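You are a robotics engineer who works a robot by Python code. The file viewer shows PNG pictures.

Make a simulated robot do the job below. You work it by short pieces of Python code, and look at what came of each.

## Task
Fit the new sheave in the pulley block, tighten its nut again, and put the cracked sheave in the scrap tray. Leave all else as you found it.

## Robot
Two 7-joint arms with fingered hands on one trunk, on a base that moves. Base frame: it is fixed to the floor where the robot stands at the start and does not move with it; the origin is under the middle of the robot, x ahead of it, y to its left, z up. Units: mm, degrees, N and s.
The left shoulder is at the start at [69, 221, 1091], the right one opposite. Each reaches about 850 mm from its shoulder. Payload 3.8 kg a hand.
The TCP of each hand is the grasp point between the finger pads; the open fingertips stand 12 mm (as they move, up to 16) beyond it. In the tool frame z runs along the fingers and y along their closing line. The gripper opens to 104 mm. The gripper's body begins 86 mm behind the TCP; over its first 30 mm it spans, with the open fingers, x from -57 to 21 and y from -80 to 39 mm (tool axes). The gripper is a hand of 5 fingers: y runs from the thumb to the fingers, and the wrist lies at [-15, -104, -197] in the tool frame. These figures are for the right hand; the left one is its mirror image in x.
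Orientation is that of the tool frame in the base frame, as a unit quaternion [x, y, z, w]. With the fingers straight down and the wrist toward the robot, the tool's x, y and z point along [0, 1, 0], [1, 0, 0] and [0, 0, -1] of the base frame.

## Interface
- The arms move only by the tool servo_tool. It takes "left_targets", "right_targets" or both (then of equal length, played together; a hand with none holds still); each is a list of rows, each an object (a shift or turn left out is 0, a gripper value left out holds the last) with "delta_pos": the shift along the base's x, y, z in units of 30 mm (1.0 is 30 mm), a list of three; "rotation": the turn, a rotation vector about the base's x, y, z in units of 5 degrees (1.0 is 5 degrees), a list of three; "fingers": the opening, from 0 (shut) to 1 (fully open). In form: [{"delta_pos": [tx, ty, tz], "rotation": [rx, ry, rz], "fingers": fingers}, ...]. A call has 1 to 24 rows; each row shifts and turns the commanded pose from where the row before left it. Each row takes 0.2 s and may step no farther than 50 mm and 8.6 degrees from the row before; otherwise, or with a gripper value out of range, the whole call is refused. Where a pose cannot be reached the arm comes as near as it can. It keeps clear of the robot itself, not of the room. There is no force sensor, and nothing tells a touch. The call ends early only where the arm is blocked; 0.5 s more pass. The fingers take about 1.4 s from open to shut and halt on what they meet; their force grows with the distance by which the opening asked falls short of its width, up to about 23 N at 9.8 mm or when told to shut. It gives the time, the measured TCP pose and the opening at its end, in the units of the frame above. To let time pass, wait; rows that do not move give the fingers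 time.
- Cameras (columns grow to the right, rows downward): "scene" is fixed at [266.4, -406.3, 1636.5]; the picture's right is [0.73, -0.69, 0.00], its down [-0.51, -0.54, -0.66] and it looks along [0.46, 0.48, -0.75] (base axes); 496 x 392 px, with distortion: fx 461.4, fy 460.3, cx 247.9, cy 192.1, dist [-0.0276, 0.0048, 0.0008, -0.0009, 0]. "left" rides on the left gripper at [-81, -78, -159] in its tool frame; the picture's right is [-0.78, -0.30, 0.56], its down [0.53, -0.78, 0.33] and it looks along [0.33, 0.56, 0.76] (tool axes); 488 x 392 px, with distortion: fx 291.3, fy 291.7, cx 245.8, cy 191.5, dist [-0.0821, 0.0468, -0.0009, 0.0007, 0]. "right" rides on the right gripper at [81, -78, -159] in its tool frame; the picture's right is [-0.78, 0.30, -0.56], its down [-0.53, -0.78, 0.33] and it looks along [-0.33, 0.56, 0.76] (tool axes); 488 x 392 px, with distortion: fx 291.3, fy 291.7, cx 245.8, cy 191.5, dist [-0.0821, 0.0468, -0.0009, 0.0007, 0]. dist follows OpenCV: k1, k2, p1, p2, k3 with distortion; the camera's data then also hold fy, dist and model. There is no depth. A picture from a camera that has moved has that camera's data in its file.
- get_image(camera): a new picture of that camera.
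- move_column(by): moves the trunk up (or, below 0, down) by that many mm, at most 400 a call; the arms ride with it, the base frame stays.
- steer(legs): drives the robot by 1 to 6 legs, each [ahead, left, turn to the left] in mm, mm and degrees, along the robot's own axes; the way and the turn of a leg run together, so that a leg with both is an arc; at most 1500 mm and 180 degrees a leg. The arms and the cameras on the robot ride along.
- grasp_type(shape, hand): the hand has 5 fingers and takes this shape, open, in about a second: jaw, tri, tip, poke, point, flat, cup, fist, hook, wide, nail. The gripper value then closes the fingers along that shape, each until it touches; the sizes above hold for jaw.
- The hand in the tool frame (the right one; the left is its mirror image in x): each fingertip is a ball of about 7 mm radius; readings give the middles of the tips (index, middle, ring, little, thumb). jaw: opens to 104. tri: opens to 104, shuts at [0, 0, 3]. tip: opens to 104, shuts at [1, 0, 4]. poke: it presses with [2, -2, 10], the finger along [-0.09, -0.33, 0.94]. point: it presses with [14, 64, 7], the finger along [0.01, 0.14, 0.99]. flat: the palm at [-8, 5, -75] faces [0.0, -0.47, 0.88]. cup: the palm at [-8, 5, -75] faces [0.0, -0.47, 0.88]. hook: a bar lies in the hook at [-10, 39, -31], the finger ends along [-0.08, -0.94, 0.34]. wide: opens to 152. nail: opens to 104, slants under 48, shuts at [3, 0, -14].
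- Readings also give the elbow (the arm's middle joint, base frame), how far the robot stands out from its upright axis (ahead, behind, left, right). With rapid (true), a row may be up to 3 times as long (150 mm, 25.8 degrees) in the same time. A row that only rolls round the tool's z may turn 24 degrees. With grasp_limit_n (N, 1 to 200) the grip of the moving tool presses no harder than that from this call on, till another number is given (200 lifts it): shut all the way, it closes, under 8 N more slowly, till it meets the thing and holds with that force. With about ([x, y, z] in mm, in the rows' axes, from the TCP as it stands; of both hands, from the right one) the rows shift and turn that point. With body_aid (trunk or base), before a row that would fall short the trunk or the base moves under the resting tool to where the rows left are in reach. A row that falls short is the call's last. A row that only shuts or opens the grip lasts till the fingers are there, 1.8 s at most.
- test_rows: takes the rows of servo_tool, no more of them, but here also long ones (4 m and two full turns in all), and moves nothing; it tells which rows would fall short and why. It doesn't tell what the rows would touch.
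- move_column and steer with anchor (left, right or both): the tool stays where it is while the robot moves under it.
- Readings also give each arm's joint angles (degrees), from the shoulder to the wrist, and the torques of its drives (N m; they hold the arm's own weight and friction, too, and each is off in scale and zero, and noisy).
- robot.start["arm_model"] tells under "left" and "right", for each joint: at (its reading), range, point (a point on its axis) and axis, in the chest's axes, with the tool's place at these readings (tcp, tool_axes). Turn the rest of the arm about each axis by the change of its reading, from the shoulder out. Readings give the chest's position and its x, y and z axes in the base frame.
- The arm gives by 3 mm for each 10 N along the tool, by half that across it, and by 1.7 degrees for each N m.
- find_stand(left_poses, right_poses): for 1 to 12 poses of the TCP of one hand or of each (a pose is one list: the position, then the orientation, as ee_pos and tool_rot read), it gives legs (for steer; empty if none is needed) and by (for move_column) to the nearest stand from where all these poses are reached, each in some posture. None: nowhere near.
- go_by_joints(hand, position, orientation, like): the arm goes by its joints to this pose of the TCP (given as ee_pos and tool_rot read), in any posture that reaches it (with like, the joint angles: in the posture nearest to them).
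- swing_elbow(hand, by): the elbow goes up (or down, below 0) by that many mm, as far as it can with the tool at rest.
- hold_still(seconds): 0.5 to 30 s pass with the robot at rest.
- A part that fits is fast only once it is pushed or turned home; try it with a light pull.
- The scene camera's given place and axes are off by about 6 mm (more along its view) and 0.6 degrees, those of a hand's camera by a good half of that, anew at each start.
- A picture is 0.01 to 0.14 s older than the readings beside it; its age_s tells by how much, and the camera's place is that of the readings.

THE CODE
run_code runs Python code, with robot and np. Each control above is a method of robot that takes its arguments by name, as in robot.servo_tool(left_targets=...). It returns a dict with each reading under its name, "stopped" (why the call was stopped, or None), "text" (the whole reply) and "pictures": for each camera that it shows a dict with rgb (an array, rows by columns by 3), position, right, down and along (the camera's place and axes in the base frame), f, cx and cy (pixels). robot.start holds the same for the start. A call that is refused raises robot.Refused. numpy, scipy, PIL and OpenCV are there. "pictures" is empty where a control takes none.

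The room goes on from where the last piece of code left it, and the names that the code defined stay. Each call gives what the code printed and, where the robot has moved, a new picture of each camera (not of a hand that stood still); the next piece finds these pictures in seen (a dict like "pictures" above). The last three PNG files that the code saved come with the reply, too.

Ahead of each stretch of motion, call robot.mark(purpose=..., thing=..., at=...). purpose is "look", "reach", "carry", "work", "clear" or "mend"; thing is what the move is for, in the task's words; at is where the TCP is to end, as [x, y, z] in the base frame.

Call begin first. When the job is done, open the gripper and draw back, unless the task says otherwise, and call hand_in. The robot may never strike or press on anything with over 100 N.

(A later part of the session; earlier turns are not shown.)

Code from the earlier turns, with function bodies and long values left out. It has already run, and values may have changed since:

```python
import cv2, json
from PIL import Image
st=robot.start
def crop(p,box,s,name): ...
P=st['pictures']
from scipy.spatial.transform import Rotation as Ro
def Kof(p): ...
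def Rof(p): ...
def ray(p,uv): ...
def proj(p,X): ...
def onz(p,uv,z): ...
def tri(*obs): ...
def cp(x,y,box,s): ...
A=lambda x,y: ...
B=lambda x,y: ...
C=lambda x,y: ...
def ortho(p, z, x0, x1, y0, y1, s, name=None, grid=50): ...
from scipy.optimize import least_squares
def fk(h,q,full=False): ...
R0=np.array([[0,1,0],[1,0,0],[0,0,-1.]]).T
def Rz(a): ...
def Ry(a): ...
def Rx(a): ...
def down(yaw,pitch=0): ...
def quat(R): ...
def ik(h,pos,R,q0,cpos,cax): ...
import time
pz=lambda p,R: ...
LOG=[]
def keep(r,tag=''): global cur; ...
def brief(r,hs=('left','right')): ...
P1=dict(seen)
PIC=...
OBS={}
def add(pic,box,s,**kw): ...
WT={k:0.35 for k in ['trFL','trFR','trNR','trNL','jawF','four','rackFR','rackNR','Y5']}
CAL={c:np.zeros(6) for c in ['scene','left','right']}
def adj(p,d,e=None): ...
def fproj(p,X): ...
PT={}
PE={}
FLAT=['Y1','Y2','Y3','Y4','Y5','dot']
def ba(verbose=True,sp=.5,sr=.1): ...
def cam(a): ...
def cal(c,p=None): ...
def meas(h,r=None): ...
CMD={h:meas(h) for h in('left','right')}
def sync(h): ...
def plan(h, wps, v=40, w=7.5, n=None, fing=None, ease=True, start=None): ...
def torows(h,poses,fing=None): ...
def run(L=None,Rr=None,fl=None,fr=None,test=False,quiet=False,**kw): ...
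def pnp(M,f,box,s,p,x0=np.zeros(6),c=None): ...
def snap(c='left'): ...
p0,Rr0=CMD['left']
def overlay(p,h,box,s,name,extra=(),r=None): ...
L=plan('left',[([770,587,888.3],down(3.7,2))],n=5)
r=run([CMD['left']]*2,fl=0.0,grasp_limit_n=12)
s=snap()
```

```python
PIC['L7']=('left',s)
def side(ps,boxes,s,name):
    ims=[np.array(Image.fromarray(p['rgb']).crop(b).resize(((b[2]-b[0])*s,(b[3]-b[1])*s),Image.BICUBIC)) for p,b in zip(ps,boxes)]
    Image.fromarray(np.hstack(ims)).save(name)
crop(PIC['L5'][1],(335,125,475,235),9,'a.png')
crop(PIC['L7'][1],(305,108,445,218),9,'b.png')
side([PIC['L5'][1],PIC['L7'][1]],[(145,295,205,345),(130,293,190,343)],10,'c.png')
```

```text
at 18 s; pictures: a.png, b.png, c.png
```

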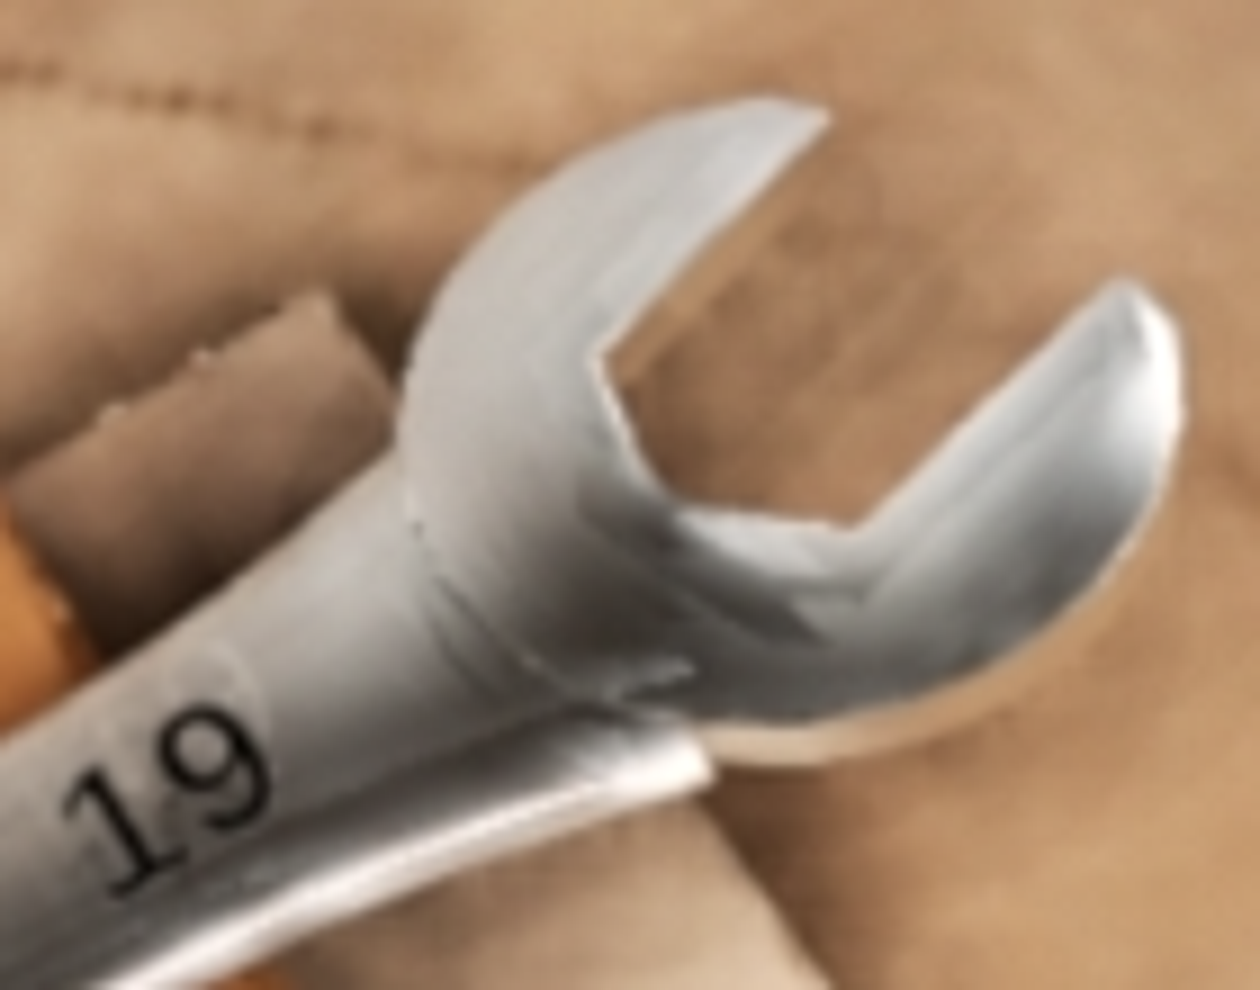

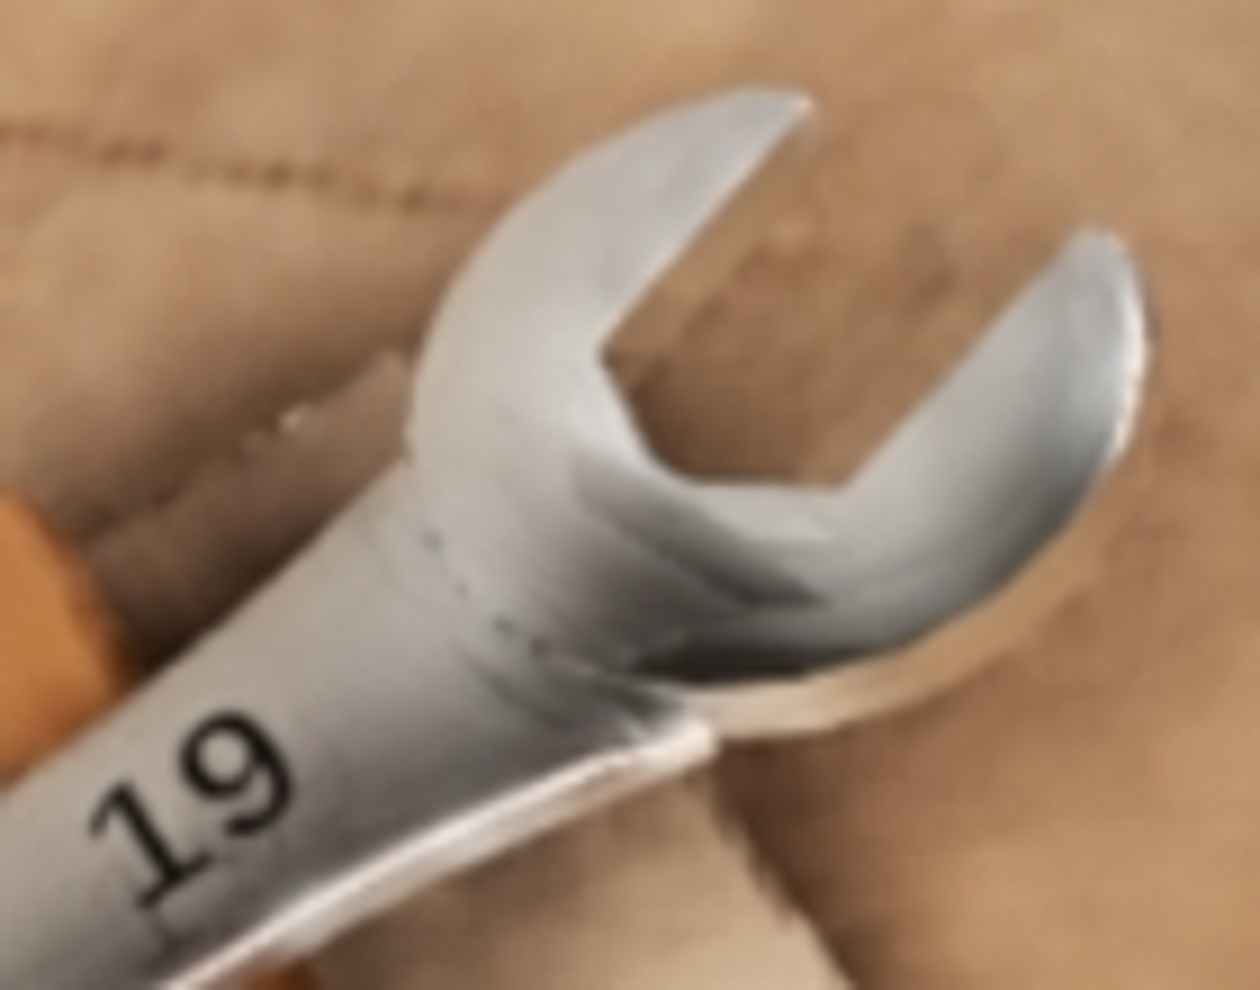

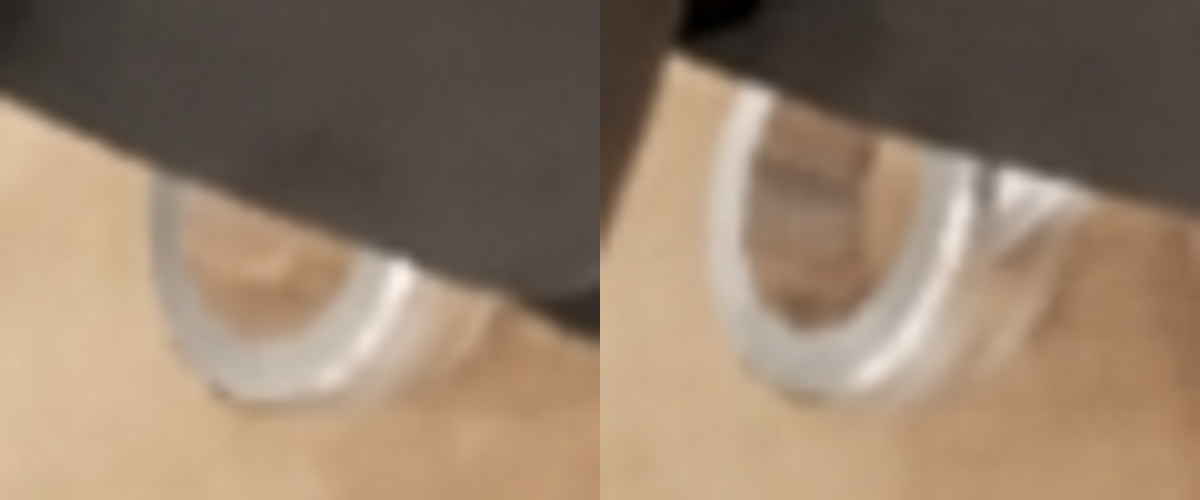

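```python
def feats(box,s,**kw): return {k:cp(*v,box,s) for k,v in kw.items()}
u5=feats((335,125),9,jF=(832,115),jN=(1122,277),t1=(605,358),t0=(675,507),t2=(853,530),nine=(208,747),oneT=(88,775),oneB=(143,872),neckF=(396,445),neckN=(715,775))
u5.update(feats((145,295),10,ring=(283,215)))
zz=dict(nine=886,oneT=886,oneB=886,neckF=884,neckN=882,ring=887.5)
MS={k:onz(cam('L5'),v,zz.get(k,887.5)) for k,v in u5.items()}
print(MS)
ax=(MS['jF']-MS['t1']+MS['jN']-MS['t2']);ax/=np.linalg.norm(ax);print('jaw dir',np.degrees(np.arctan2(ax[1],ax[0])),'gap',np.cross(ax,MS['t1']-MS['t2'])[2],np.cross(ax,MS['jF']-MS['jN'])[2])
u7=feats((305,108),9,jF=(817,103),jN=(1087,226),t1=(603,352),t0=(674,478),t2=(848,490),nine=(230,756),oneT=(113,793),oneB=(166,882),neckF=(410,452),neckN=(718,745))
u7.update(feats((130,293),10,ring=(233,195)))
def pnp2(M,u,p,c,x0=np.zeros(6),w={}):
    ks=[k for k in u if k in M];X=np.array([M[k] for k in ks]);uv=np.array([u[k] for k in ks]);W=np.array([w.get(k,1) for k in ks])[:,None]
    g=lambda x:((fproj(p,(X-c)@Ro.from_rotvec(np.radians(x[3:])).as_matrix().T+c+x[:3])-uv)*W).ravel()
    s_=least_squares(g,x0,loss='soft_l1',f_scale=.5);return s_.x,dict(zip(ks,np.round(s_.fun.reshape(-1,2),1).tolist()))
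cS=np.array([770.5,587,883.])
print(pnp2(MS,u7,cam('L7'),cS,w=dict(ring=.5,neckF=.4,neckN=.6)))
```

```text
{'jF': array([795.1, 468.7, 887.5]), 'jN': array([776.6, 462.1, 887.5]), 't1': array([787.6, 487.9, 887.5]), 't0': array([776.4, 489.4, 887.5]), 't2': array([769.9, 481.9, 887.5]), 'nine': array([776.8, 521.6, 886. ]), 'oneT': array([778.9, 529.6, 886. ]), 'oneB': array([770.9, 529.1, 886. ]), 'neckF': array([790.8, 501.5, 884. ]), 'neckN': array([761.6, 495.6, 882. ]), 'ring': array([762.8, 682.1, 887.5])}
jaw dir -70.04965574585083 gap 18.713467635988316 19.74736208321083
(array([-0.5,  0.7, -0.3, -0.3,  2.8,  2.3]), {'jF': [-0.1, -0.1], 'jN': [0.4, 0.1], 't1': [0.1, -0.4], 't0': [-0.4, 0.5], 't2': [-1.0, -0.1], 'nine': [-0.0, -0.1], 'oneT': [0.3, -0.1], 'oneB': [0.0, -0.1], 'neckF': [0.2, 0.2], 'neckN': [0.3, 0.2], 'ring': [-0.1, 0.1]})
at 18 s; pictures: none, as the robot has not moved
```

```python
def toolcam(h,p):
    # camera of picture p expressed in the tool frame (nominal mount + calibration)
    q=dict(p);q.update(TC[h]);return adj(q,CAL[h])
def mount(h,r,p):
    pp,R=meas(h,r);return R.T@(p['position']-pp),Rof(p)@R
for h in('left','right'):
    print(mount(h,st,P[h])[0],np.round(mount(h,st,P[h])[1],4).tolist())
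TC={}
for h in('left','right'):
    a,b=mount(h,st,P[h]);TC[h]=dict(position=a,right=b[0],down=b[1],along=b[2])
print(mount('left',cur,s)[0])
# spanner model frame: origin nut centre in jaw, mid thickness; x = jaw opening direction
oJ=np.array([780.6,479.7,883.75]);RJ=Rz(-70.05)
SM={k:RJ.T@(v-oJ) for k,v in MS.items()}
def sp_pose(u,p,w=dict(ring=.5,neckF=.4,neckN=.6),T0=None):
    pc=toolcam('left',p)
    t0,Rt0=T0 if T0 else (np.array([-108,5,5.]),R0.T@Rz(-71))
    M={k:Rt0@v+t0 for k,v in SM.items()}
    x,e=pnp2(M,u,pc,t0,w=w);return (t0+x[:3],Ro.from_rotvec(np.radians(x[3:])).as_matrix()@Rt0),e
SP,e=sp_pose(u7,PIC['L7'][1]);print(SP[0],Ro.from_matrix(R0@SP[1]).as_euler('ZYX',degrees=True),e)
NUT=np.array([739.2,270.1,940.])
def sp_hand(c,a,lev=None):
    # hand pose that puts the jaw centre at c with opening direction a (deg), spanner level
    R=Rz(a)@SP[1].T
    return np.array(c,float)-R@SP[0],R
ud=lambda a:np.array([np.cos(np.radians(a)),np.sin(np.radians(a)),0])
tgt=sp_hand(NUT-24*ud(247)+[0,0,20],247);print(tgt[0],Ro.from_matrix(tgt[1]@R0.T).as_euler('ZYX',degrees=True))
p0,Rr0=CMD['left']
L=plan('left',[(p0+[0,0,16],Rr0)],n=2,ease=False)
L+=plan('left',[([778,560,950],down(-2,2)),([795,470,985],down(-22,1)),tgt],v=32,w=6,start=L[-1])
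run(L,test=True)
robot.mark(purpose='carry',thing='spanner',at=tgt[0].tolist())
r=run(L);print(r['left_fingertips'])
s=snap();crop(s,(300,60,488,230),7,'a.png')
```

```text
[ -81.9  -79.  -157.8] [[-0.7756, -0.2945, 0.5583], [0.5338, -0.7781, 0.3311], [0.3369, 0.5548, 0.7607]]
[  81.8  -78.3 -158.7] [[-0.7753, 0.2981, -0.5568], [-0.5365, -0.7761, 0.3314], [-0.3333, 0.5556, 0.7617]]
[ -82.7  -78.9 -156.3]
[-105.7    6.1    4. ] [-71.2   1.3  -4.6] {'jF': [-0.1, -0.1], 'jN': [0.4, 0.1], 't1': [0.1, -0.4], 't0': [-0.4, 0.5], 't2': [-1.0, -0.1], 'nine': [-0.0, -0.1], 'oneT': [0.3, -0.1], 'oneB': [0.0, -0.1], 'neckF': [0.2, 0.2], 'neckN': [0.3, 0.2], 'ring': [-0.1, 0.1]}
[814.2 375.2 963.9] [-41.8  -4.7   0.2]
every row is in reach
left fingertips at the last pose, as now bent (base frame): [[822.0, 362.0, 960.0], [833.0, 376.0, 961.0], [842.0, 389.0, 964.0], [850.0, 401.0, 976.0], [803.0, 386.0, 959.0]]
t 20.9 stopped None
left [815.5, 374.2, 961.9] ypr [-41.8  -4.8   0.4] w 0.0 q [69.7, 37.3, -34.7, 94.4, 66.3, -81.3, -4.9] tq [10.59, 1.71, 9.19, 3.49, -0.01, 0.62, 0.08]
left err [ 1.3 -1.  -2. ] [ 0.1 -0.1  0. ]
[[-4.8, 4.5, 4.3], [11.3, 1.6, 2.4], [28.8, 4.1, 0.3], [42.8, 5.1, -11.7], [1.0, -3.2, 1.8]]
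at 21 s; pictures: scene, left, a.png
```

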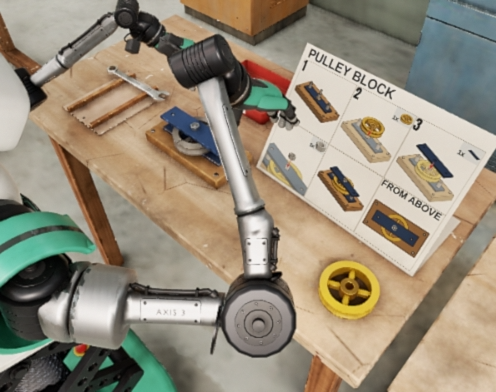

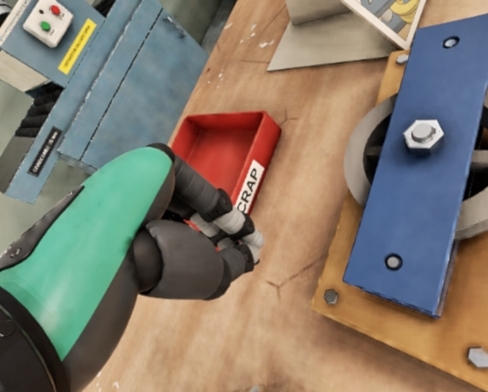

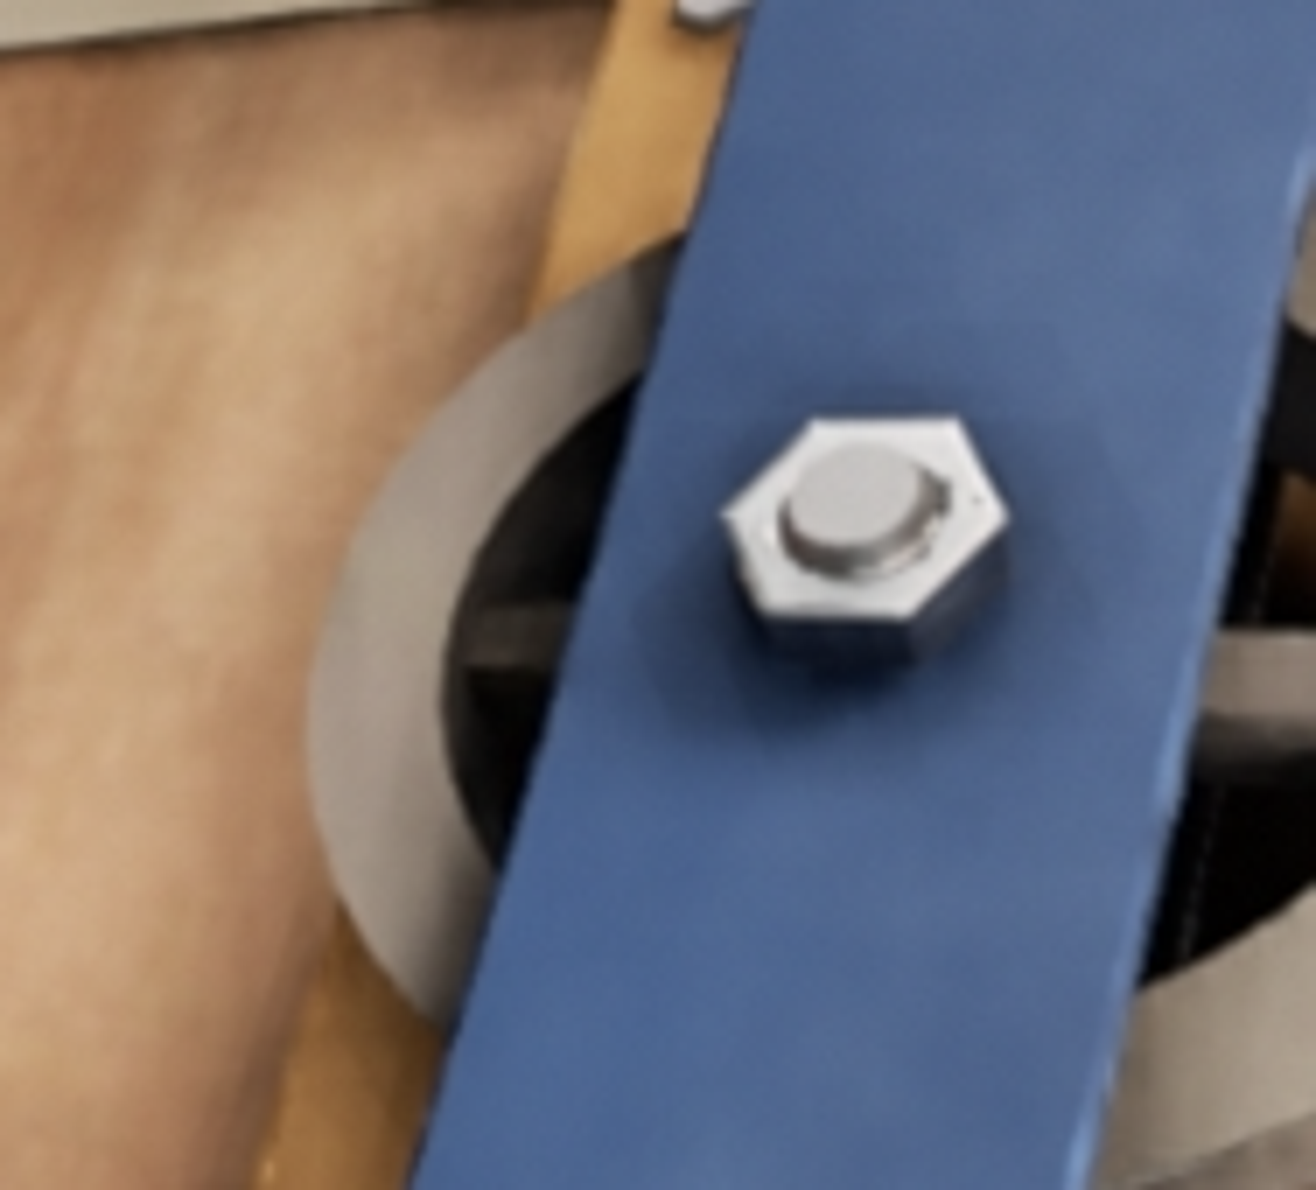

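```python
PIC['L8']=('left',seen['left']);S8=seen['scene']
crop(seen['left'],(250,215,488,392),6,'a.png')
crop(seen['left'],(230,0,488,200),5,'b.png')
a=ortho(cal('scene',S8),885,690,830,440,730,4,None,grid=20)
b=ortho(cal('scene',P1['scene']),885,690,830,440,730,4,None,grid=20)
Image.fromarray(np.vstack([a,b])).save('c.png')
```

```text
at 21 s; pictures: a.png, b.png, c.png
```

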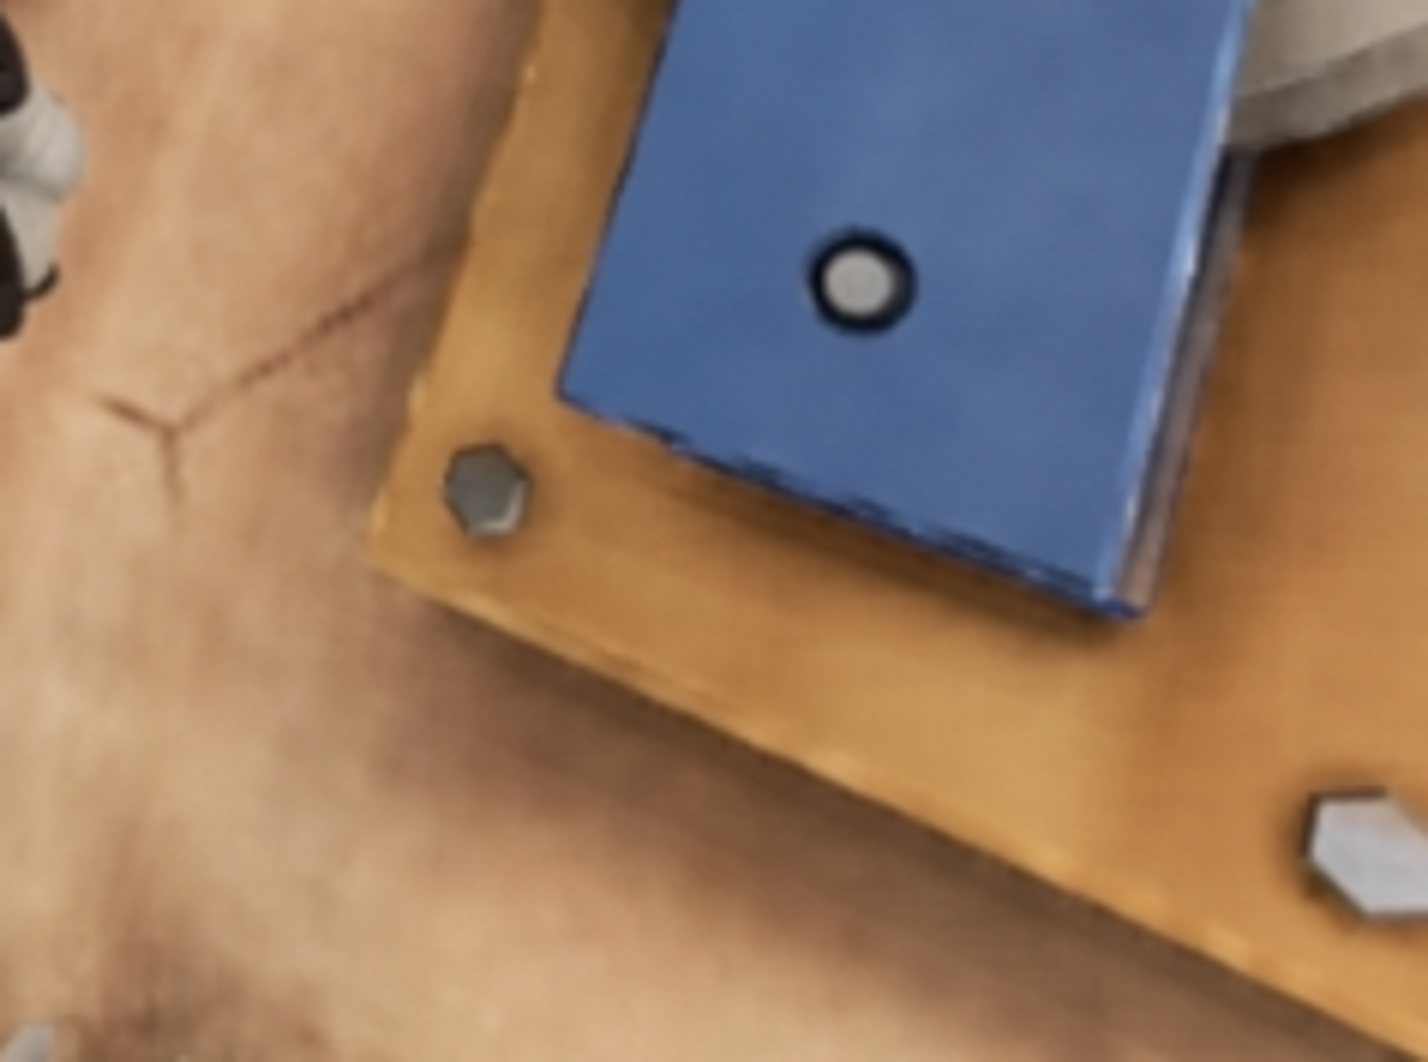

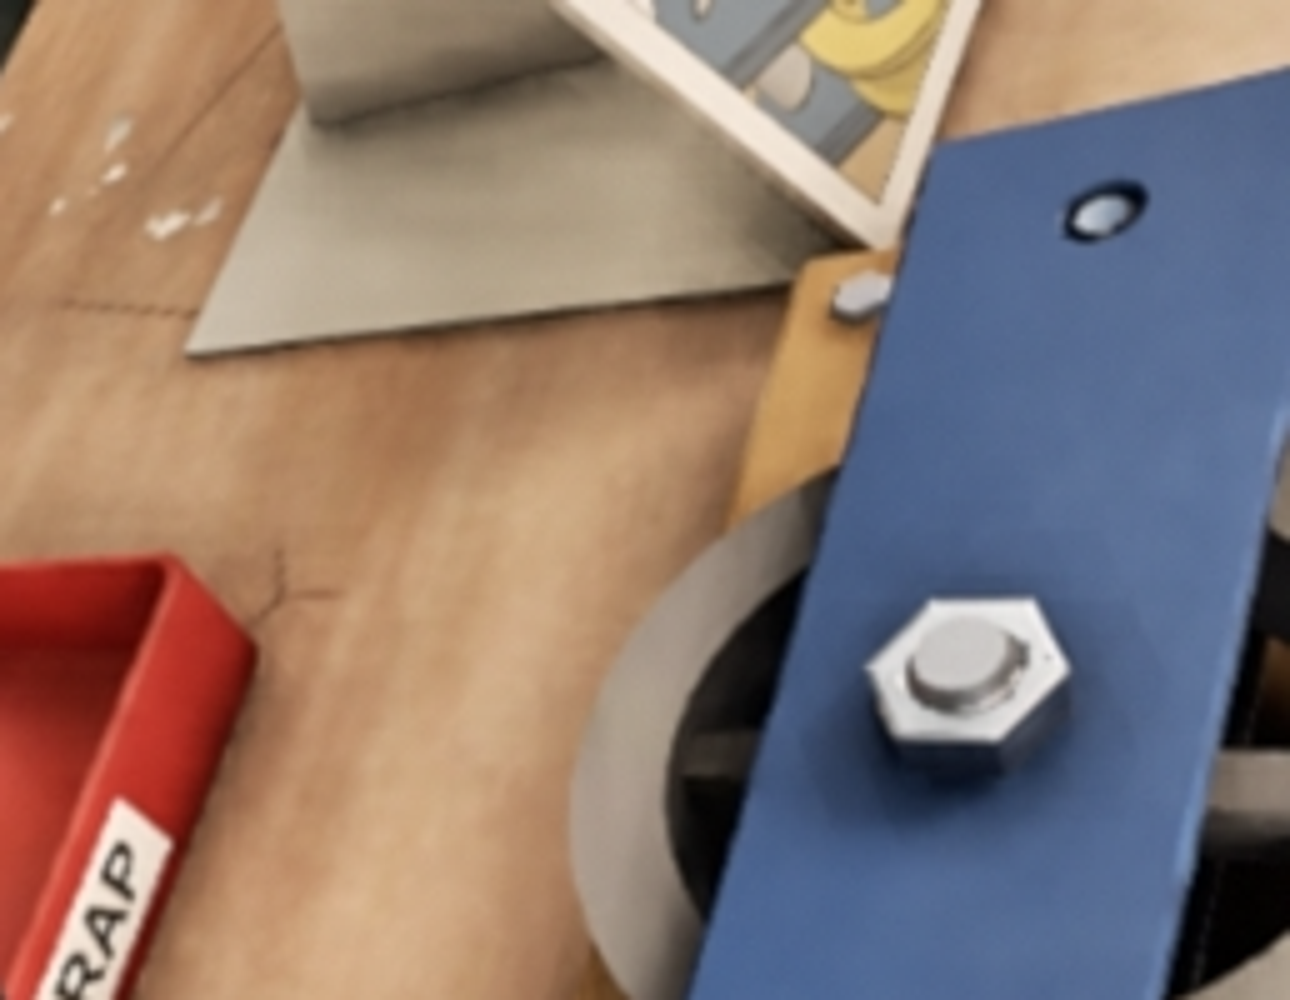

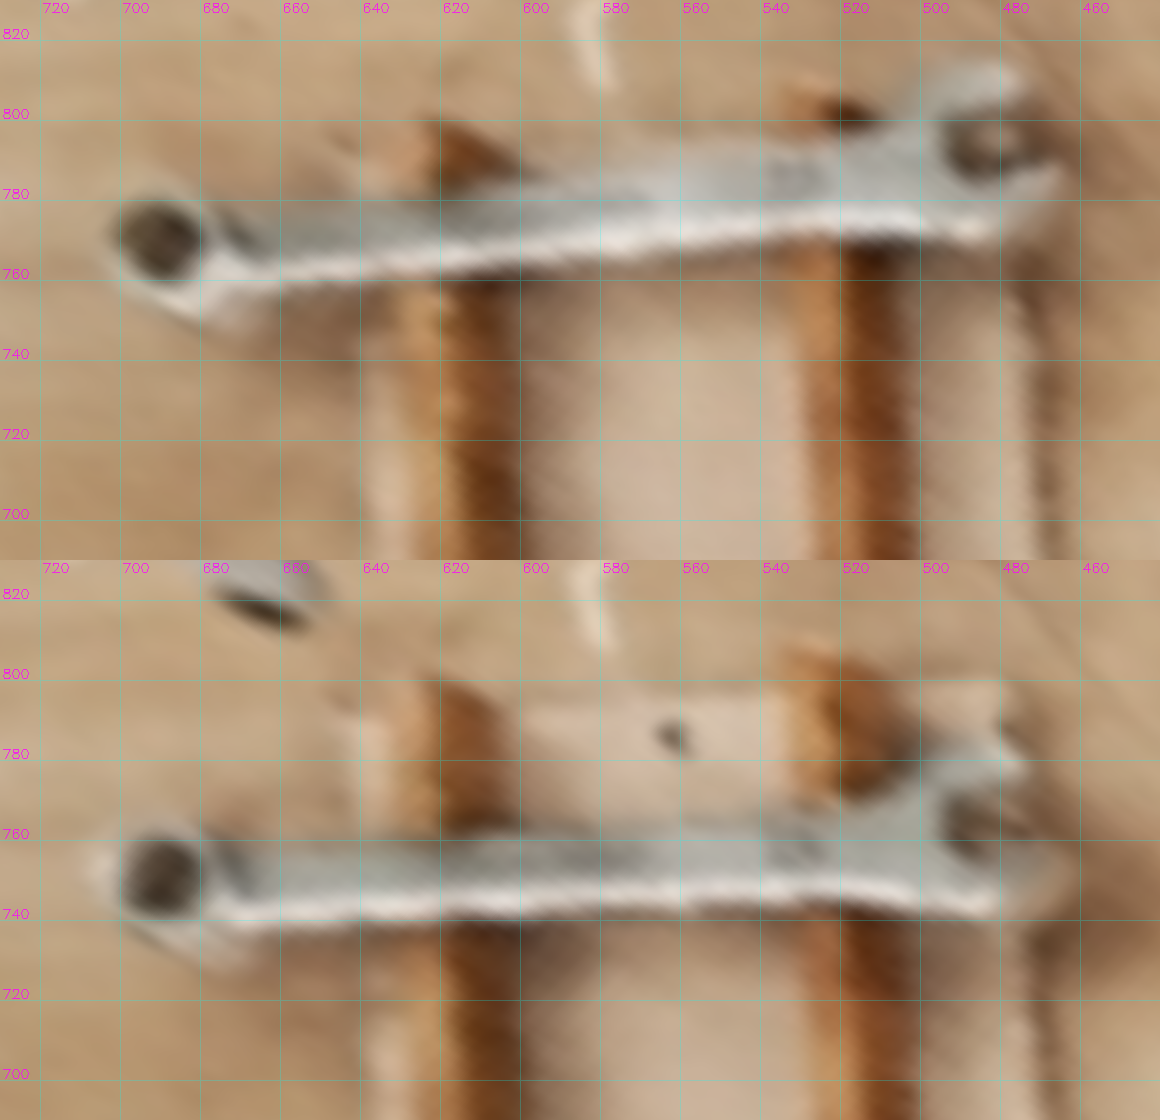

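```python
for t,r in LOG:
    Rc=np.array(r['chest axes']).T
    f=Rc@fk('left',r['left_joint angles'])[0]
    print(r['time_s'],'R',np.array(r['right_ee_pos']),'C',np.array(r['chest position']),'L',np.array(r['left_ee_pos']),'L-fk',np.array(r['left_ee_pos'])-f,r['robot x, y, heading'])
for k in ['L2','L3','L4','L5','L6','L7','L8']:
    p=PIC[k][1];R=Rof(p).T@np.array([TC['left']['right'],TC['left']['down'],TC['left']['along']])
    print(k,p['position']-R@np.array([-81,-78,-159.]),np.round(Ro.from_matrix(R@R0.T).as_euler('ZYX',degrees=True),2).tolist())
```

```text
2.5 R [ 678.5   13.2 1113.9] C [ 233.4  225.5 1099.5] L [ 767.2  432.1 1047.8] L-fk [ 234.   225.8 1097.7] [207.3, 228.2, -0.3]
3.4 R [ 679.5   14.9 1112.6] C [ 233.2  226.3 1099.7] L [ 766.8  433.7 1048.5] L-fk [ 233.7  226.6 1099.1] [207.2, 228.1, -0.3]
5.2 R [ 679.2   15.  1112.8] C [ 233.4  225.9 1100.7] L [753.5 600.6 936.1] L-fk [ 233.   226.9 1100.3] [207.2, 228.1, -0.3]
6.5 R [ 679.4   14.9 1112.8] C [ 233.5  225.8 1100.6] L [752.5 602.6 885.9] L-fk [ 233.   227.1 1100.1] [207.2, 228.1, -0.3]
9.1 R [ 679.5   14.9 1112.7] C [ 233.6  225.8 1100.6] L [752.4 600.7 885.5] L-fk [ 233.7  225.6 1099.9] [207.2, 228.1, -0.3]
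11.4 R [ 679.4   14.9 1112.7] C [ 233.6  225.8 1100.6] L [767.  602.6 889.4] L-fk [ 234.   225.7 1098. ] [207.2, 228.1, -0.3]
12.8 R [ 679.4   14.9 1112.7] C [ 233.6  225.8 1100.6] L [780.1 596.1 900. ] L-fk [ 232.9  227.  1099.9] [207.2, 228.1, -0.3]
13.7 R [ 679.4   14.9 1112.7] C [ 233.6  225.8 1100.6] L [780.  596.2 899.9] L-fk [ 232.9  227.4 1099.3] [207.2, 228.1, -0.3]
15.2 R [ 679.4   14.9 1112.7] C [ 233.6  225.8 1100.6] L [771.1 587.7 889. ] L-fk [ 233.4  226.6 1101.1] [207.2, 228.1, -0.3]
17.4 R [ 679.2   14.8 1112.8] C [ 233.4  225.6 1100.6] L [771.3 587.6 888.8] L-fk [ 233.5  227.2 1100.9] [207.2, 228.1, -0.3]
18.1 R [ 679.1   14.7 1112.7] C [ 233.3  225.5 1100.6] L [771.1 587.4 888.7] L-fk [ 233.2  227.  1100.7] [207.2, 228.1, -0.3]
20.9 R [ 679.5   14.9 1112.7] C [ 233.7  225.7 1100.6] L [815.5 374.2 961.9] L-fk [ 234.9  226.3 1099.2] [207.2, 228.1, -0.3]
L2 [753.9 598.2 934. ] [3.44, -0.04, -0.24]
L3 [753.2 600.8 885. ] [3.59, -0.06, -0.12]
L4 [765.8 602.1 889.2] [3.6, 0.02, -0.26]
L5 [780.4 592.7 899.3] [3.57, -0.01, -0.24]
L6 [771.2 585.2 886. ] [3.53, -2.0, 0.02]
L7 [771.  585.  885.9] [3.47, -1.97, 0.04]
L8 [814.6 373.9 960.9] [-42.05, -4.76, 0.21]
at 21 s; pictures: none, as the robot has not moved
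```

```python
MN={'left':np.array([-81.5,-78.3,-158.3]),'right':np.array([81.3,-78.2,-158.8])}
for h in TC: TC[h]['position']=MN[h]
BIAS={'left':np.array([.7,-.3,-.4]),'right':np.zeros(3)}
def refit(h,p,rd,cmd=None):
    Mr=np.array([TC[h]['right'],TC[h]['down'],TC[h]['along']])
    Rc=Rof(p).T@Mr;pc=p['position']-Rc@MN[h]
    ps=[pc,rd[0]];Rs=[Rc,rd[1]]
    if cmd is not None: ps+=[cmd[0]+BIAS[h]]*2;Rs+=[cmd[1]]
    R=Ro.from_matrix(Rs).mean().as_matrix();t=np.mean(ps,0)
    q=dict(p);q['position']=t+R@MN[h];q['right'],q['down'],q['along']=Mr@R.T;q['tcp']=(t,R);return q
byt={r['time_s']:r for t,r in LOG}
RAW=dict(PIC)
cm={'L2':(5.2,None),'L3':(9.1,([753,602.5,886],down(3.5))),'L4':(11.4,([765,603.2,890],down(3.5))),'L5':(12.8,([779,595.2,900],down(3.5))),'L6':(17.4,([770,587,888.3],down(3.7,2))),'L7':(18.1,([770,587,888.3],down(3.7,2))),'L8':(20.9,CMD['left']),'L1':(2.5,None),'R1':(2.5,None)}
cm['L2']=(5.2,([753.5,600.6,936.1],down(3.5)))
for k,(t,c) in cm.items():
    h=RAW[k][0];PIC[k]=(h,refit(h,RAW[k][1],meas(h,byt[t]),None if c is None else (np.array(c[0],float),c[1])))
for k in('L0','R0'):h=RAW[k][0];PIC[k]=(h,refit(h,RAW[k][1],meas(h,st)))
add('L8',(250,215),6,hL=(862,281),pFL=(558,395),sFL=(487,487),Y1=(171,428),sNL=(1375,853))
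add('L8',(230,0),5,hR=(1105,211),pFR=(932,145),sFR=(865,292),Y2=(281,597),labTR=(117,797),labBR=(171,838),trNR=(172,560),stand=(186,351),nut=(967,670))
add('L1',(230,0),5,stand=(1135,20))
add('S',(180,112),30,nut=(445,405))
add('L3',(130,80),4,rackFR=(897,140),railA=(680,229),railB=(729,195),rsF=(534,440),Y6=(168,53),wd=(346,212))
add('L4',(130,80),4,rackFR=(949,202),railA=(729,292),railB=(778,259),rsF=(577,498),Y6=(187,82),wd=(376,257))
add('L5',(130,80),4,rackFR=(966,310),railA=(741,402),railB=(790,370),rsF=(589,596),Y6=(198,143))
add('L7',(130,80),4,railA=(656,362),railB=(705,329),Y6=(168,132),wd=(333,313))
add('L2',(180,80),4,Y6=(72,135),wd=(256,303))
add('S',(55,50),7,wd=(751,136))
FLAT+=['Y6','wd'];WT['Y6']=.5;WT['wd']=.7;WT['nut']=.7
TIPS=[('left',(-8.6,24.4,4.0),cp(465,360,(190,170),8)),('left',(8.9,22.8,4.1),cp(317,466,(190,170),8)),('left',(-6.9,13.7,4.1),cp(479,454,(190,170),8)),('left',(10.5,12.6,3.2),cp(325,563,(190,170),8)),('left',(-5.6,14.1,2.7),cp(472,590,(130,80),4)),('left',(11.8,13.8,4.4),cp(401,641,(130,80),4))]
SAMEZ=[FLAT,['sFR','sNR','sNL','sFL'],['hR','hL','pFR','pFL'],['railA','railB'],['rsN','rsF'],['labTL','labTR'],['labBL','labBR']]
from scipy.sparse import lil_matrix
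def ba(verbose=True,sp=.5,sr=.07,show=None):
    names=[k for k in OBS if len(OBS[k])>=2];pics=[k for k in PIC if PIC[k][0]!='scene' and any(k in OBS[n] for n in names)]
    cams=['scene','left','right']
    X0=[PT[k] if k in PT else tri(*[(cam(a),uv) for a,uv in OBS[k].items()])[0] for k in names]
    x0=np.r_[np.concatenate([CAL[c] for c in cams]),np.concatenate([PE.get(k,np.zeros(6)) for k in pics]),np.ravel(X0)]
    idx={a:[i for i,k in enumerate(names) if a in OBS[k]] for a in PIC}
    uv={a:np.array([OBS[names[i]][a] for i in idx[a]]) for a in PIC}
    w={a:np.array([WT.get(names[i],1.) for i in idx[a]])[:,None]*(1 if a=='S' else .75) for a in PIC}
    n=len(pics);fls=[[names.index(k) for k in g if k in names] for g in SAMEZ];fls=[g for g in fls if len(g)>1]
    def f(x,det=False):
        cal=x[:18].reshape(3,6);pe=x[18:18+6*n].reshape(n,6);X=x[18+6*n:].reshape(-1,3);out=[];D={}
        for a,(c,p) in PIC.items():
            if not idx[a]: continue
            q=adj(p,cal[cams.index(c)],pe[pics.index(a)] if a in pics else None)
            e=fproj(q,X[idx[a]])-uv[a];D[a]=e;out.append((e*w[a]/.35).ravel())
        if det:return D
        tcs={h:adj({**P[h],**TC[h]},cal[cams.index(h)]) for h in TC}
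        for h,t,u in TIPS: out.append((fproj(tcs[h],np.array(t,float))[0]-u)/1.2)
        out+=[cal[0]/[4,4,6,.4,.4,.4],cal[1]/[2,2,3,.25,.25,.25],cal[2]/[2,2,3,.25,.25,.25],(pe/[sp,sp,sp,sr,sr,sr]).ravel()]+[(X[g,2]-X[g,2].mean())/.25 for g in fls]
        return np.concatenate(out)
    s=least_squares(f,x0,loss='soft_l1',f_scale=2.,x_scale='jac',max_nfev=12)
    x=s.x;sd=np.sqrt(np.diag(np.linalg.inv(s.jac.T@s.jac)))
    for i,c in enumerate(cams):CAL[c]=x[6*i:6*i+6]
    for i,k in enumerate(pics):PE[k]=x[18+6*i:24+6*i]
    for i,k in enumerate(names):PT[k]=x[18+6*n+3*i:21+6*n+3*i]
    if verbose:
        for i,c in enumerate(cams):print(c,np.round(CAL[c],2).tolist(),'sd',np.round(sd[6*i:6*i+6],2).tolist())
        D=f(x,True)
        for a in D:print(a,np.round(PE.get(a,0),2).tolist(),'rms %.2f'%np.sqrt((D[a]**2).mean()),[(names[i],np.round(e,1).tolist()) for i,e in zip(idx[a],D[a]) if np.abs(e).max()>.8])
        print({k:np.round(PT[k],1).tolist()+[round(float(sd[20+6*n+3*i]),1)] for i,k in enumerate(names) if show is None or k in show})
t0=time.time();ba();print(time.time()-t0)
```

```text
scene [1.5, 0.42, -3.45, 0.31, -0.11, -0.41] sd [2.43, 2.46, 2.76, 0.13, 0.13, 0.14]
left [1.99, -3.31, -0.88, 0.2, -0.22, -0.02] sd [0.54, 0.6, 1.23, 0.12, 0.12, 0.11]
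right [0.03, 0.88, 2.44, 0.13, -0.08, 0.06] sd [1.44, 1.3, 1.77, 0.17, 0.17, 0.17]
S 0 rms 0.33 [('trNR', [-0.1, -1.0]), ('jawF', [-0.6, 1.1])]
L0 [0.11, -0.06, 0.02, 0.0, -0.01, 0.01] rms 0.35 [('four', [-1.0, 0.4])]
R0 [0.09, -0.06, 0.09, -0.01, -0.02, -0.0] rms 0.10 []
L1 [-0.44, 0.57, 0.29, 0.04, 0.05, 0.01] rms 0.24 []
R1 [-0.09, 0.01, -0.15, 0.02, 0.02, 0.01] rms 0.42 [('trNR', [0.9, 0.2]), ('four', [0.2, 1.4])]
L2 [0.07, -0.18, 0.02, 0.0, -0.02, 0.03] rms 0.36 [('jawF', [-0.3, -0.8])]
L3 [-0.22, -0.45, -0.31, -0.01, -0.04, -0.01] rms 0.38 [('Y6', [-0.2, -0.8])]
L4 [0.09, 0.2, 0.33, -0.01, 0.03, -0.0] rms 0.30 []
L5 [0.42, 0.21, 0.21, -0.02, 0.03, 0.0] rms 0.47 [('rackFR', [-1.4, -0.0])]
L7 [0.16, -0.04, 0.07, -0.01, 0.0, 0.0] rms 0.21 []
L8 [-0.19, -0.13, -0.68, 0.02, -0.04, -0.05] rms 0.20 []
{'sFR': [791.2, 161.4, 891.9, 1.4], 'sNR': [701.9, 156.1, 891.9, 1.4], 'sNL': [688.0, 375.6, 891.8, 1.4], 'hR': [744.6, 190.4, 933.2, 1.3], 'hL': [734.6, 346.5, 932.9, 1.3], 'pFR': [770.5, 172.7, 932.9, 1.3], 'pFL': [757.9, 367.5, 933.0, 1.3], 'card': [802.7, 128.4, 863.3, 2.1], 'labTL': [907.5, 364.4, 892.1, 1.5], 'labTR': [912.9, 284.1, 892.1, 1.5], 'labBR': [912.7, 283.5, 870.1, 1.6], 'labBL': [905.8, 365.1, 870.1, 1.6], 'trFL': [1059.6, 431.0, 899.0, 4.3], 'trNL': [907.0, 420.6, 899.6, 5.0], 'trNR': [921.3, 227.3, 899.0, 2.3], 'Y1': [840.7, 396.3, 860.5, 1.5], 'Y3': [655.1, 207.1, 860.6, 1.5], 'Y4': [605.8, 223.3, 860.6, 1.5], 'Y5': [528.9, 430.7, 860.5, 1.5], 'ring': [749.3, 686.7, 884.6, 3.7], 'rackFR': [814.1, 499.2, 864.2, 2.8], 'rsN': [603.5, 570.5, 866.1, 2.4], 'jawF': [777.4, 469.5, 886.6, 2.8], 'cardBR': [811.9, -291.3, 865.1, 3.4], 'four': [870.7, 119.1, 984.0, 3.1], 'shv': [698.0, -224.4, 882.5, 3.1], 'dot': [769.7, -178.8, 860.5, 1.5], 'trFR': [1069.4, 237.2,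 901.6, 3.5], 'Y2': [920.9, 211.4, 860.6, 1.5], 'sFL': [777.3, 381.3, 891.9, 1.4], 'rsF': [798.3, 582.6, 866.1, 2.4], 'railA': [811.6, 538.2, 879.0, 2.2], 'railB': [812.4, 528.1, 879.0, 2.2], 'jawN': [758.1, 462.6, 886.3, 1.9], 'Gl': [751.9, 614.1, 888.3, 5.1], 'stand': [991.6, 132.8, 864.6, 4.0], 'nut': [739.4, 268.9, 942.9, 1.6], 'Y6': [998.2, 659.0, 860.5, 1.5], 'wd': [887.5, 612.5, 860.6, 1.5]}
3.0519931316375732
at 21 s; pictures: none, as the robot has not moved
```

```python
NP=[9]
def reg(h='left',p=None,cmd=True):
    p=snap(h) if p is None else p
    k=('L' if h=='left' else 'R')+str(NP[0]);NP[0]+=1
    RAW[k]=(h,p);PIC[k]=(h,refit(h,p,meas(h),CMD[h] if cmd else None));print('registered',k);return k
robot.mark(purpose='mend',thing='spanner',at=[777,585,884])
L=plan('left',[([800,450,985],down(-22,2)),([780,560,950],down(2)),([777,585,908],down(6.5))],v=36,w=7)
r=run(L,fl=0.36);print(r['left_fingertips'])
k=reg()
overlay(cam(k),'left',(130,80,488,350),4,'a.png')
ortho(cam(k),883.7,720,840,440,720,4.8,'b.png',grid=10);
```

```text
t 23.1 stopped None
left [777.5, 585.0, 907.3] ypr [ 6.5 -0.2 -0.3] w 36.6 q [50.6, 63.3, -25.3, 105.6, 53.7, -78.9, 31.8] tq [7.57, 4.47, 10.01, 2.24, -0.48, 0.41, 0.06]
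left err [ 0.5  0.  -0.7] [-0.2 -0.3 -0. ]
[[-5.7, 25.4, 4.1], [11.1, 26.4, 4.6], [27.9, 26.3, -0.2], [41.9, 28.5, -12.3], [-0.2, -27.6, 3.3]]
registered L9
at 23 s; pictures: scene, left, a.png, b.png
```

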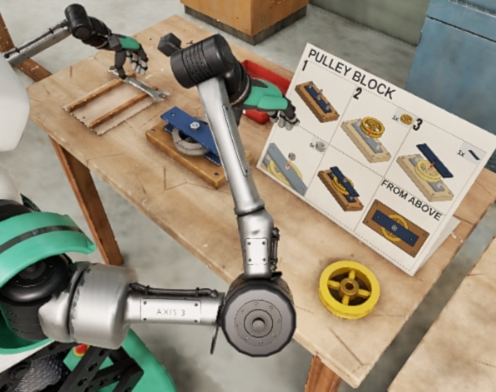

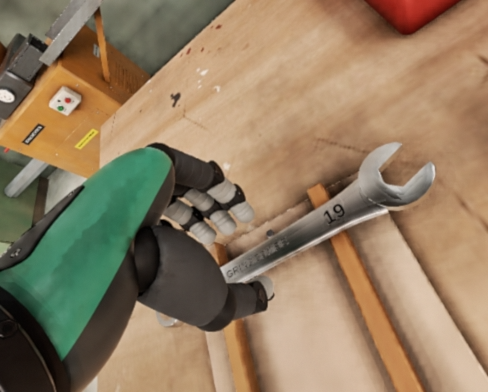

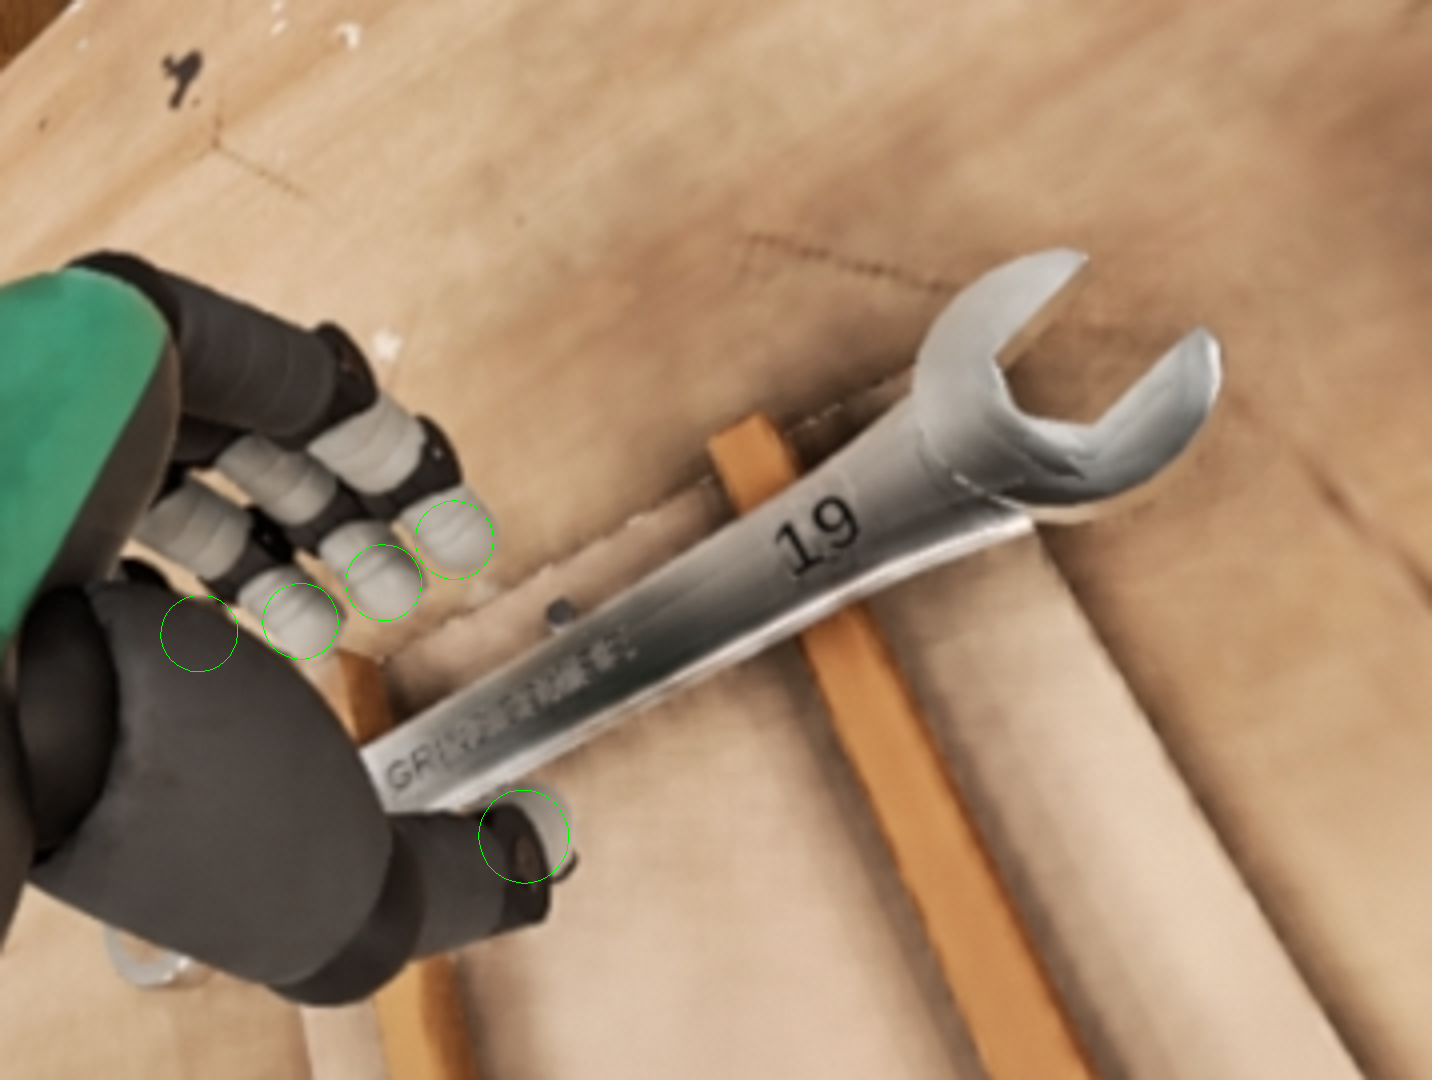

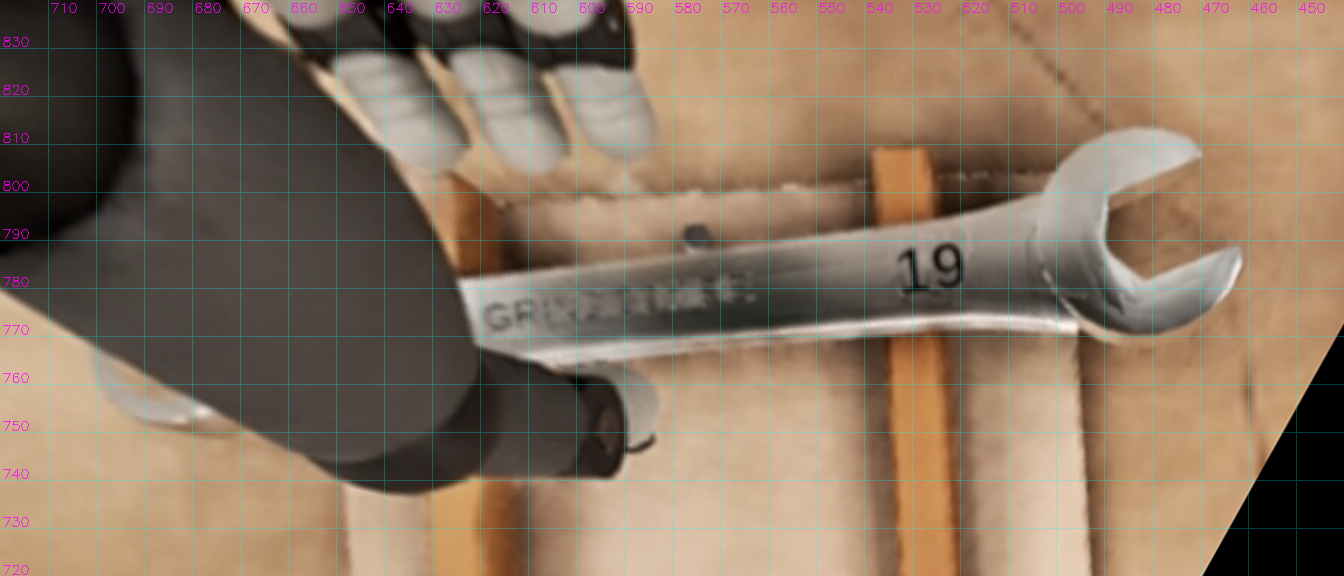

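```python
L=plan('left',[([777,585.3,884.3],down(5))],n=3,ease=False)
r=run(L,fl=0.27);print(r['left_fingertips'])
r=run([CMD['left']],fl=0.0,grasp_limit_n=6);print(r['left_fingertips'])
k=reg();overlay(cam(k),'left',(130,80,488,350),4,'a.png')
p0,Rr0=CMD['left']
r=run([(p0+[0,0,2],Rr0),(p0+[0,0,4.5],Rr0)]);print(r['left_fingertips'])
k=reg();overlay(cam(k),'left',(130,80,488,350),4,'b.png');
```

```text
t 24.2 stopped None
left [777.1, 586.4, 882.9] ypr [ 5.2 -0.1 -0.1] w 26.9 q [47.9, 64.5, -26.8, 105.2, 53.8, -74.3, 31.3] tq [7.41, 5.16, 10.34, 2.53, -0.39, 0.44, 0.12]
left err [ 0.1  1.1 -1.4] [-0.1 -0.1  0.2]
[[-5.9, 21.3, 4.4], [11.2, 21.7, 3.7], [28.4, 21.5, 0.4], [43.4, 24.3, -11.9], [-0.3, -21.0, 2.7]]
t 26.1 stopped None
left [778.6, 586.0, 883.6] ypr [ 5.3 -0.1 -0.1] w 12.2 q [48.1, 64.4, -26.8, 105.0, 53.7, -74.5, 31.2] tq [9.04, 4.66, 11.64, 2.27, -0.36, 0.53, 0.07]
left err [ 1.6  0.7 -0.7] [-0.1 -0.1  0.3]
[[-6.1, 13.6, 3.6], [11.2, 12.8, 2.4], [27.8, 10.2, 0.5], [42.1, 10.9, -12.3], [-0.1, -15.5, 2.4]]
registered L10
t 27.0 stopped None
left [777.5, 585.1, 887.4] ypr [ 5.2 -0.1 -0.1] w 13.1 q [48.5, 64.5, -26.6, 105.3, 54.1, -75.1, 31.2] tq [8.87, 5.5, 11.61, 2.71, -0.35, 0.54, 0.08]
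left err [ 0.5 -0.2 -1.4] [-0.1 -0.1  0.2]
[[-6.1, 13.6, 3.6], [11.2, 12.8, 2.4], [27.8, 10.2, 0.5], [42.1, 10.9, -12.3], [0.9, -16.0, 2.8]]
registered L11
at 27 s; pictures: scene, left, a.png, b.png
```

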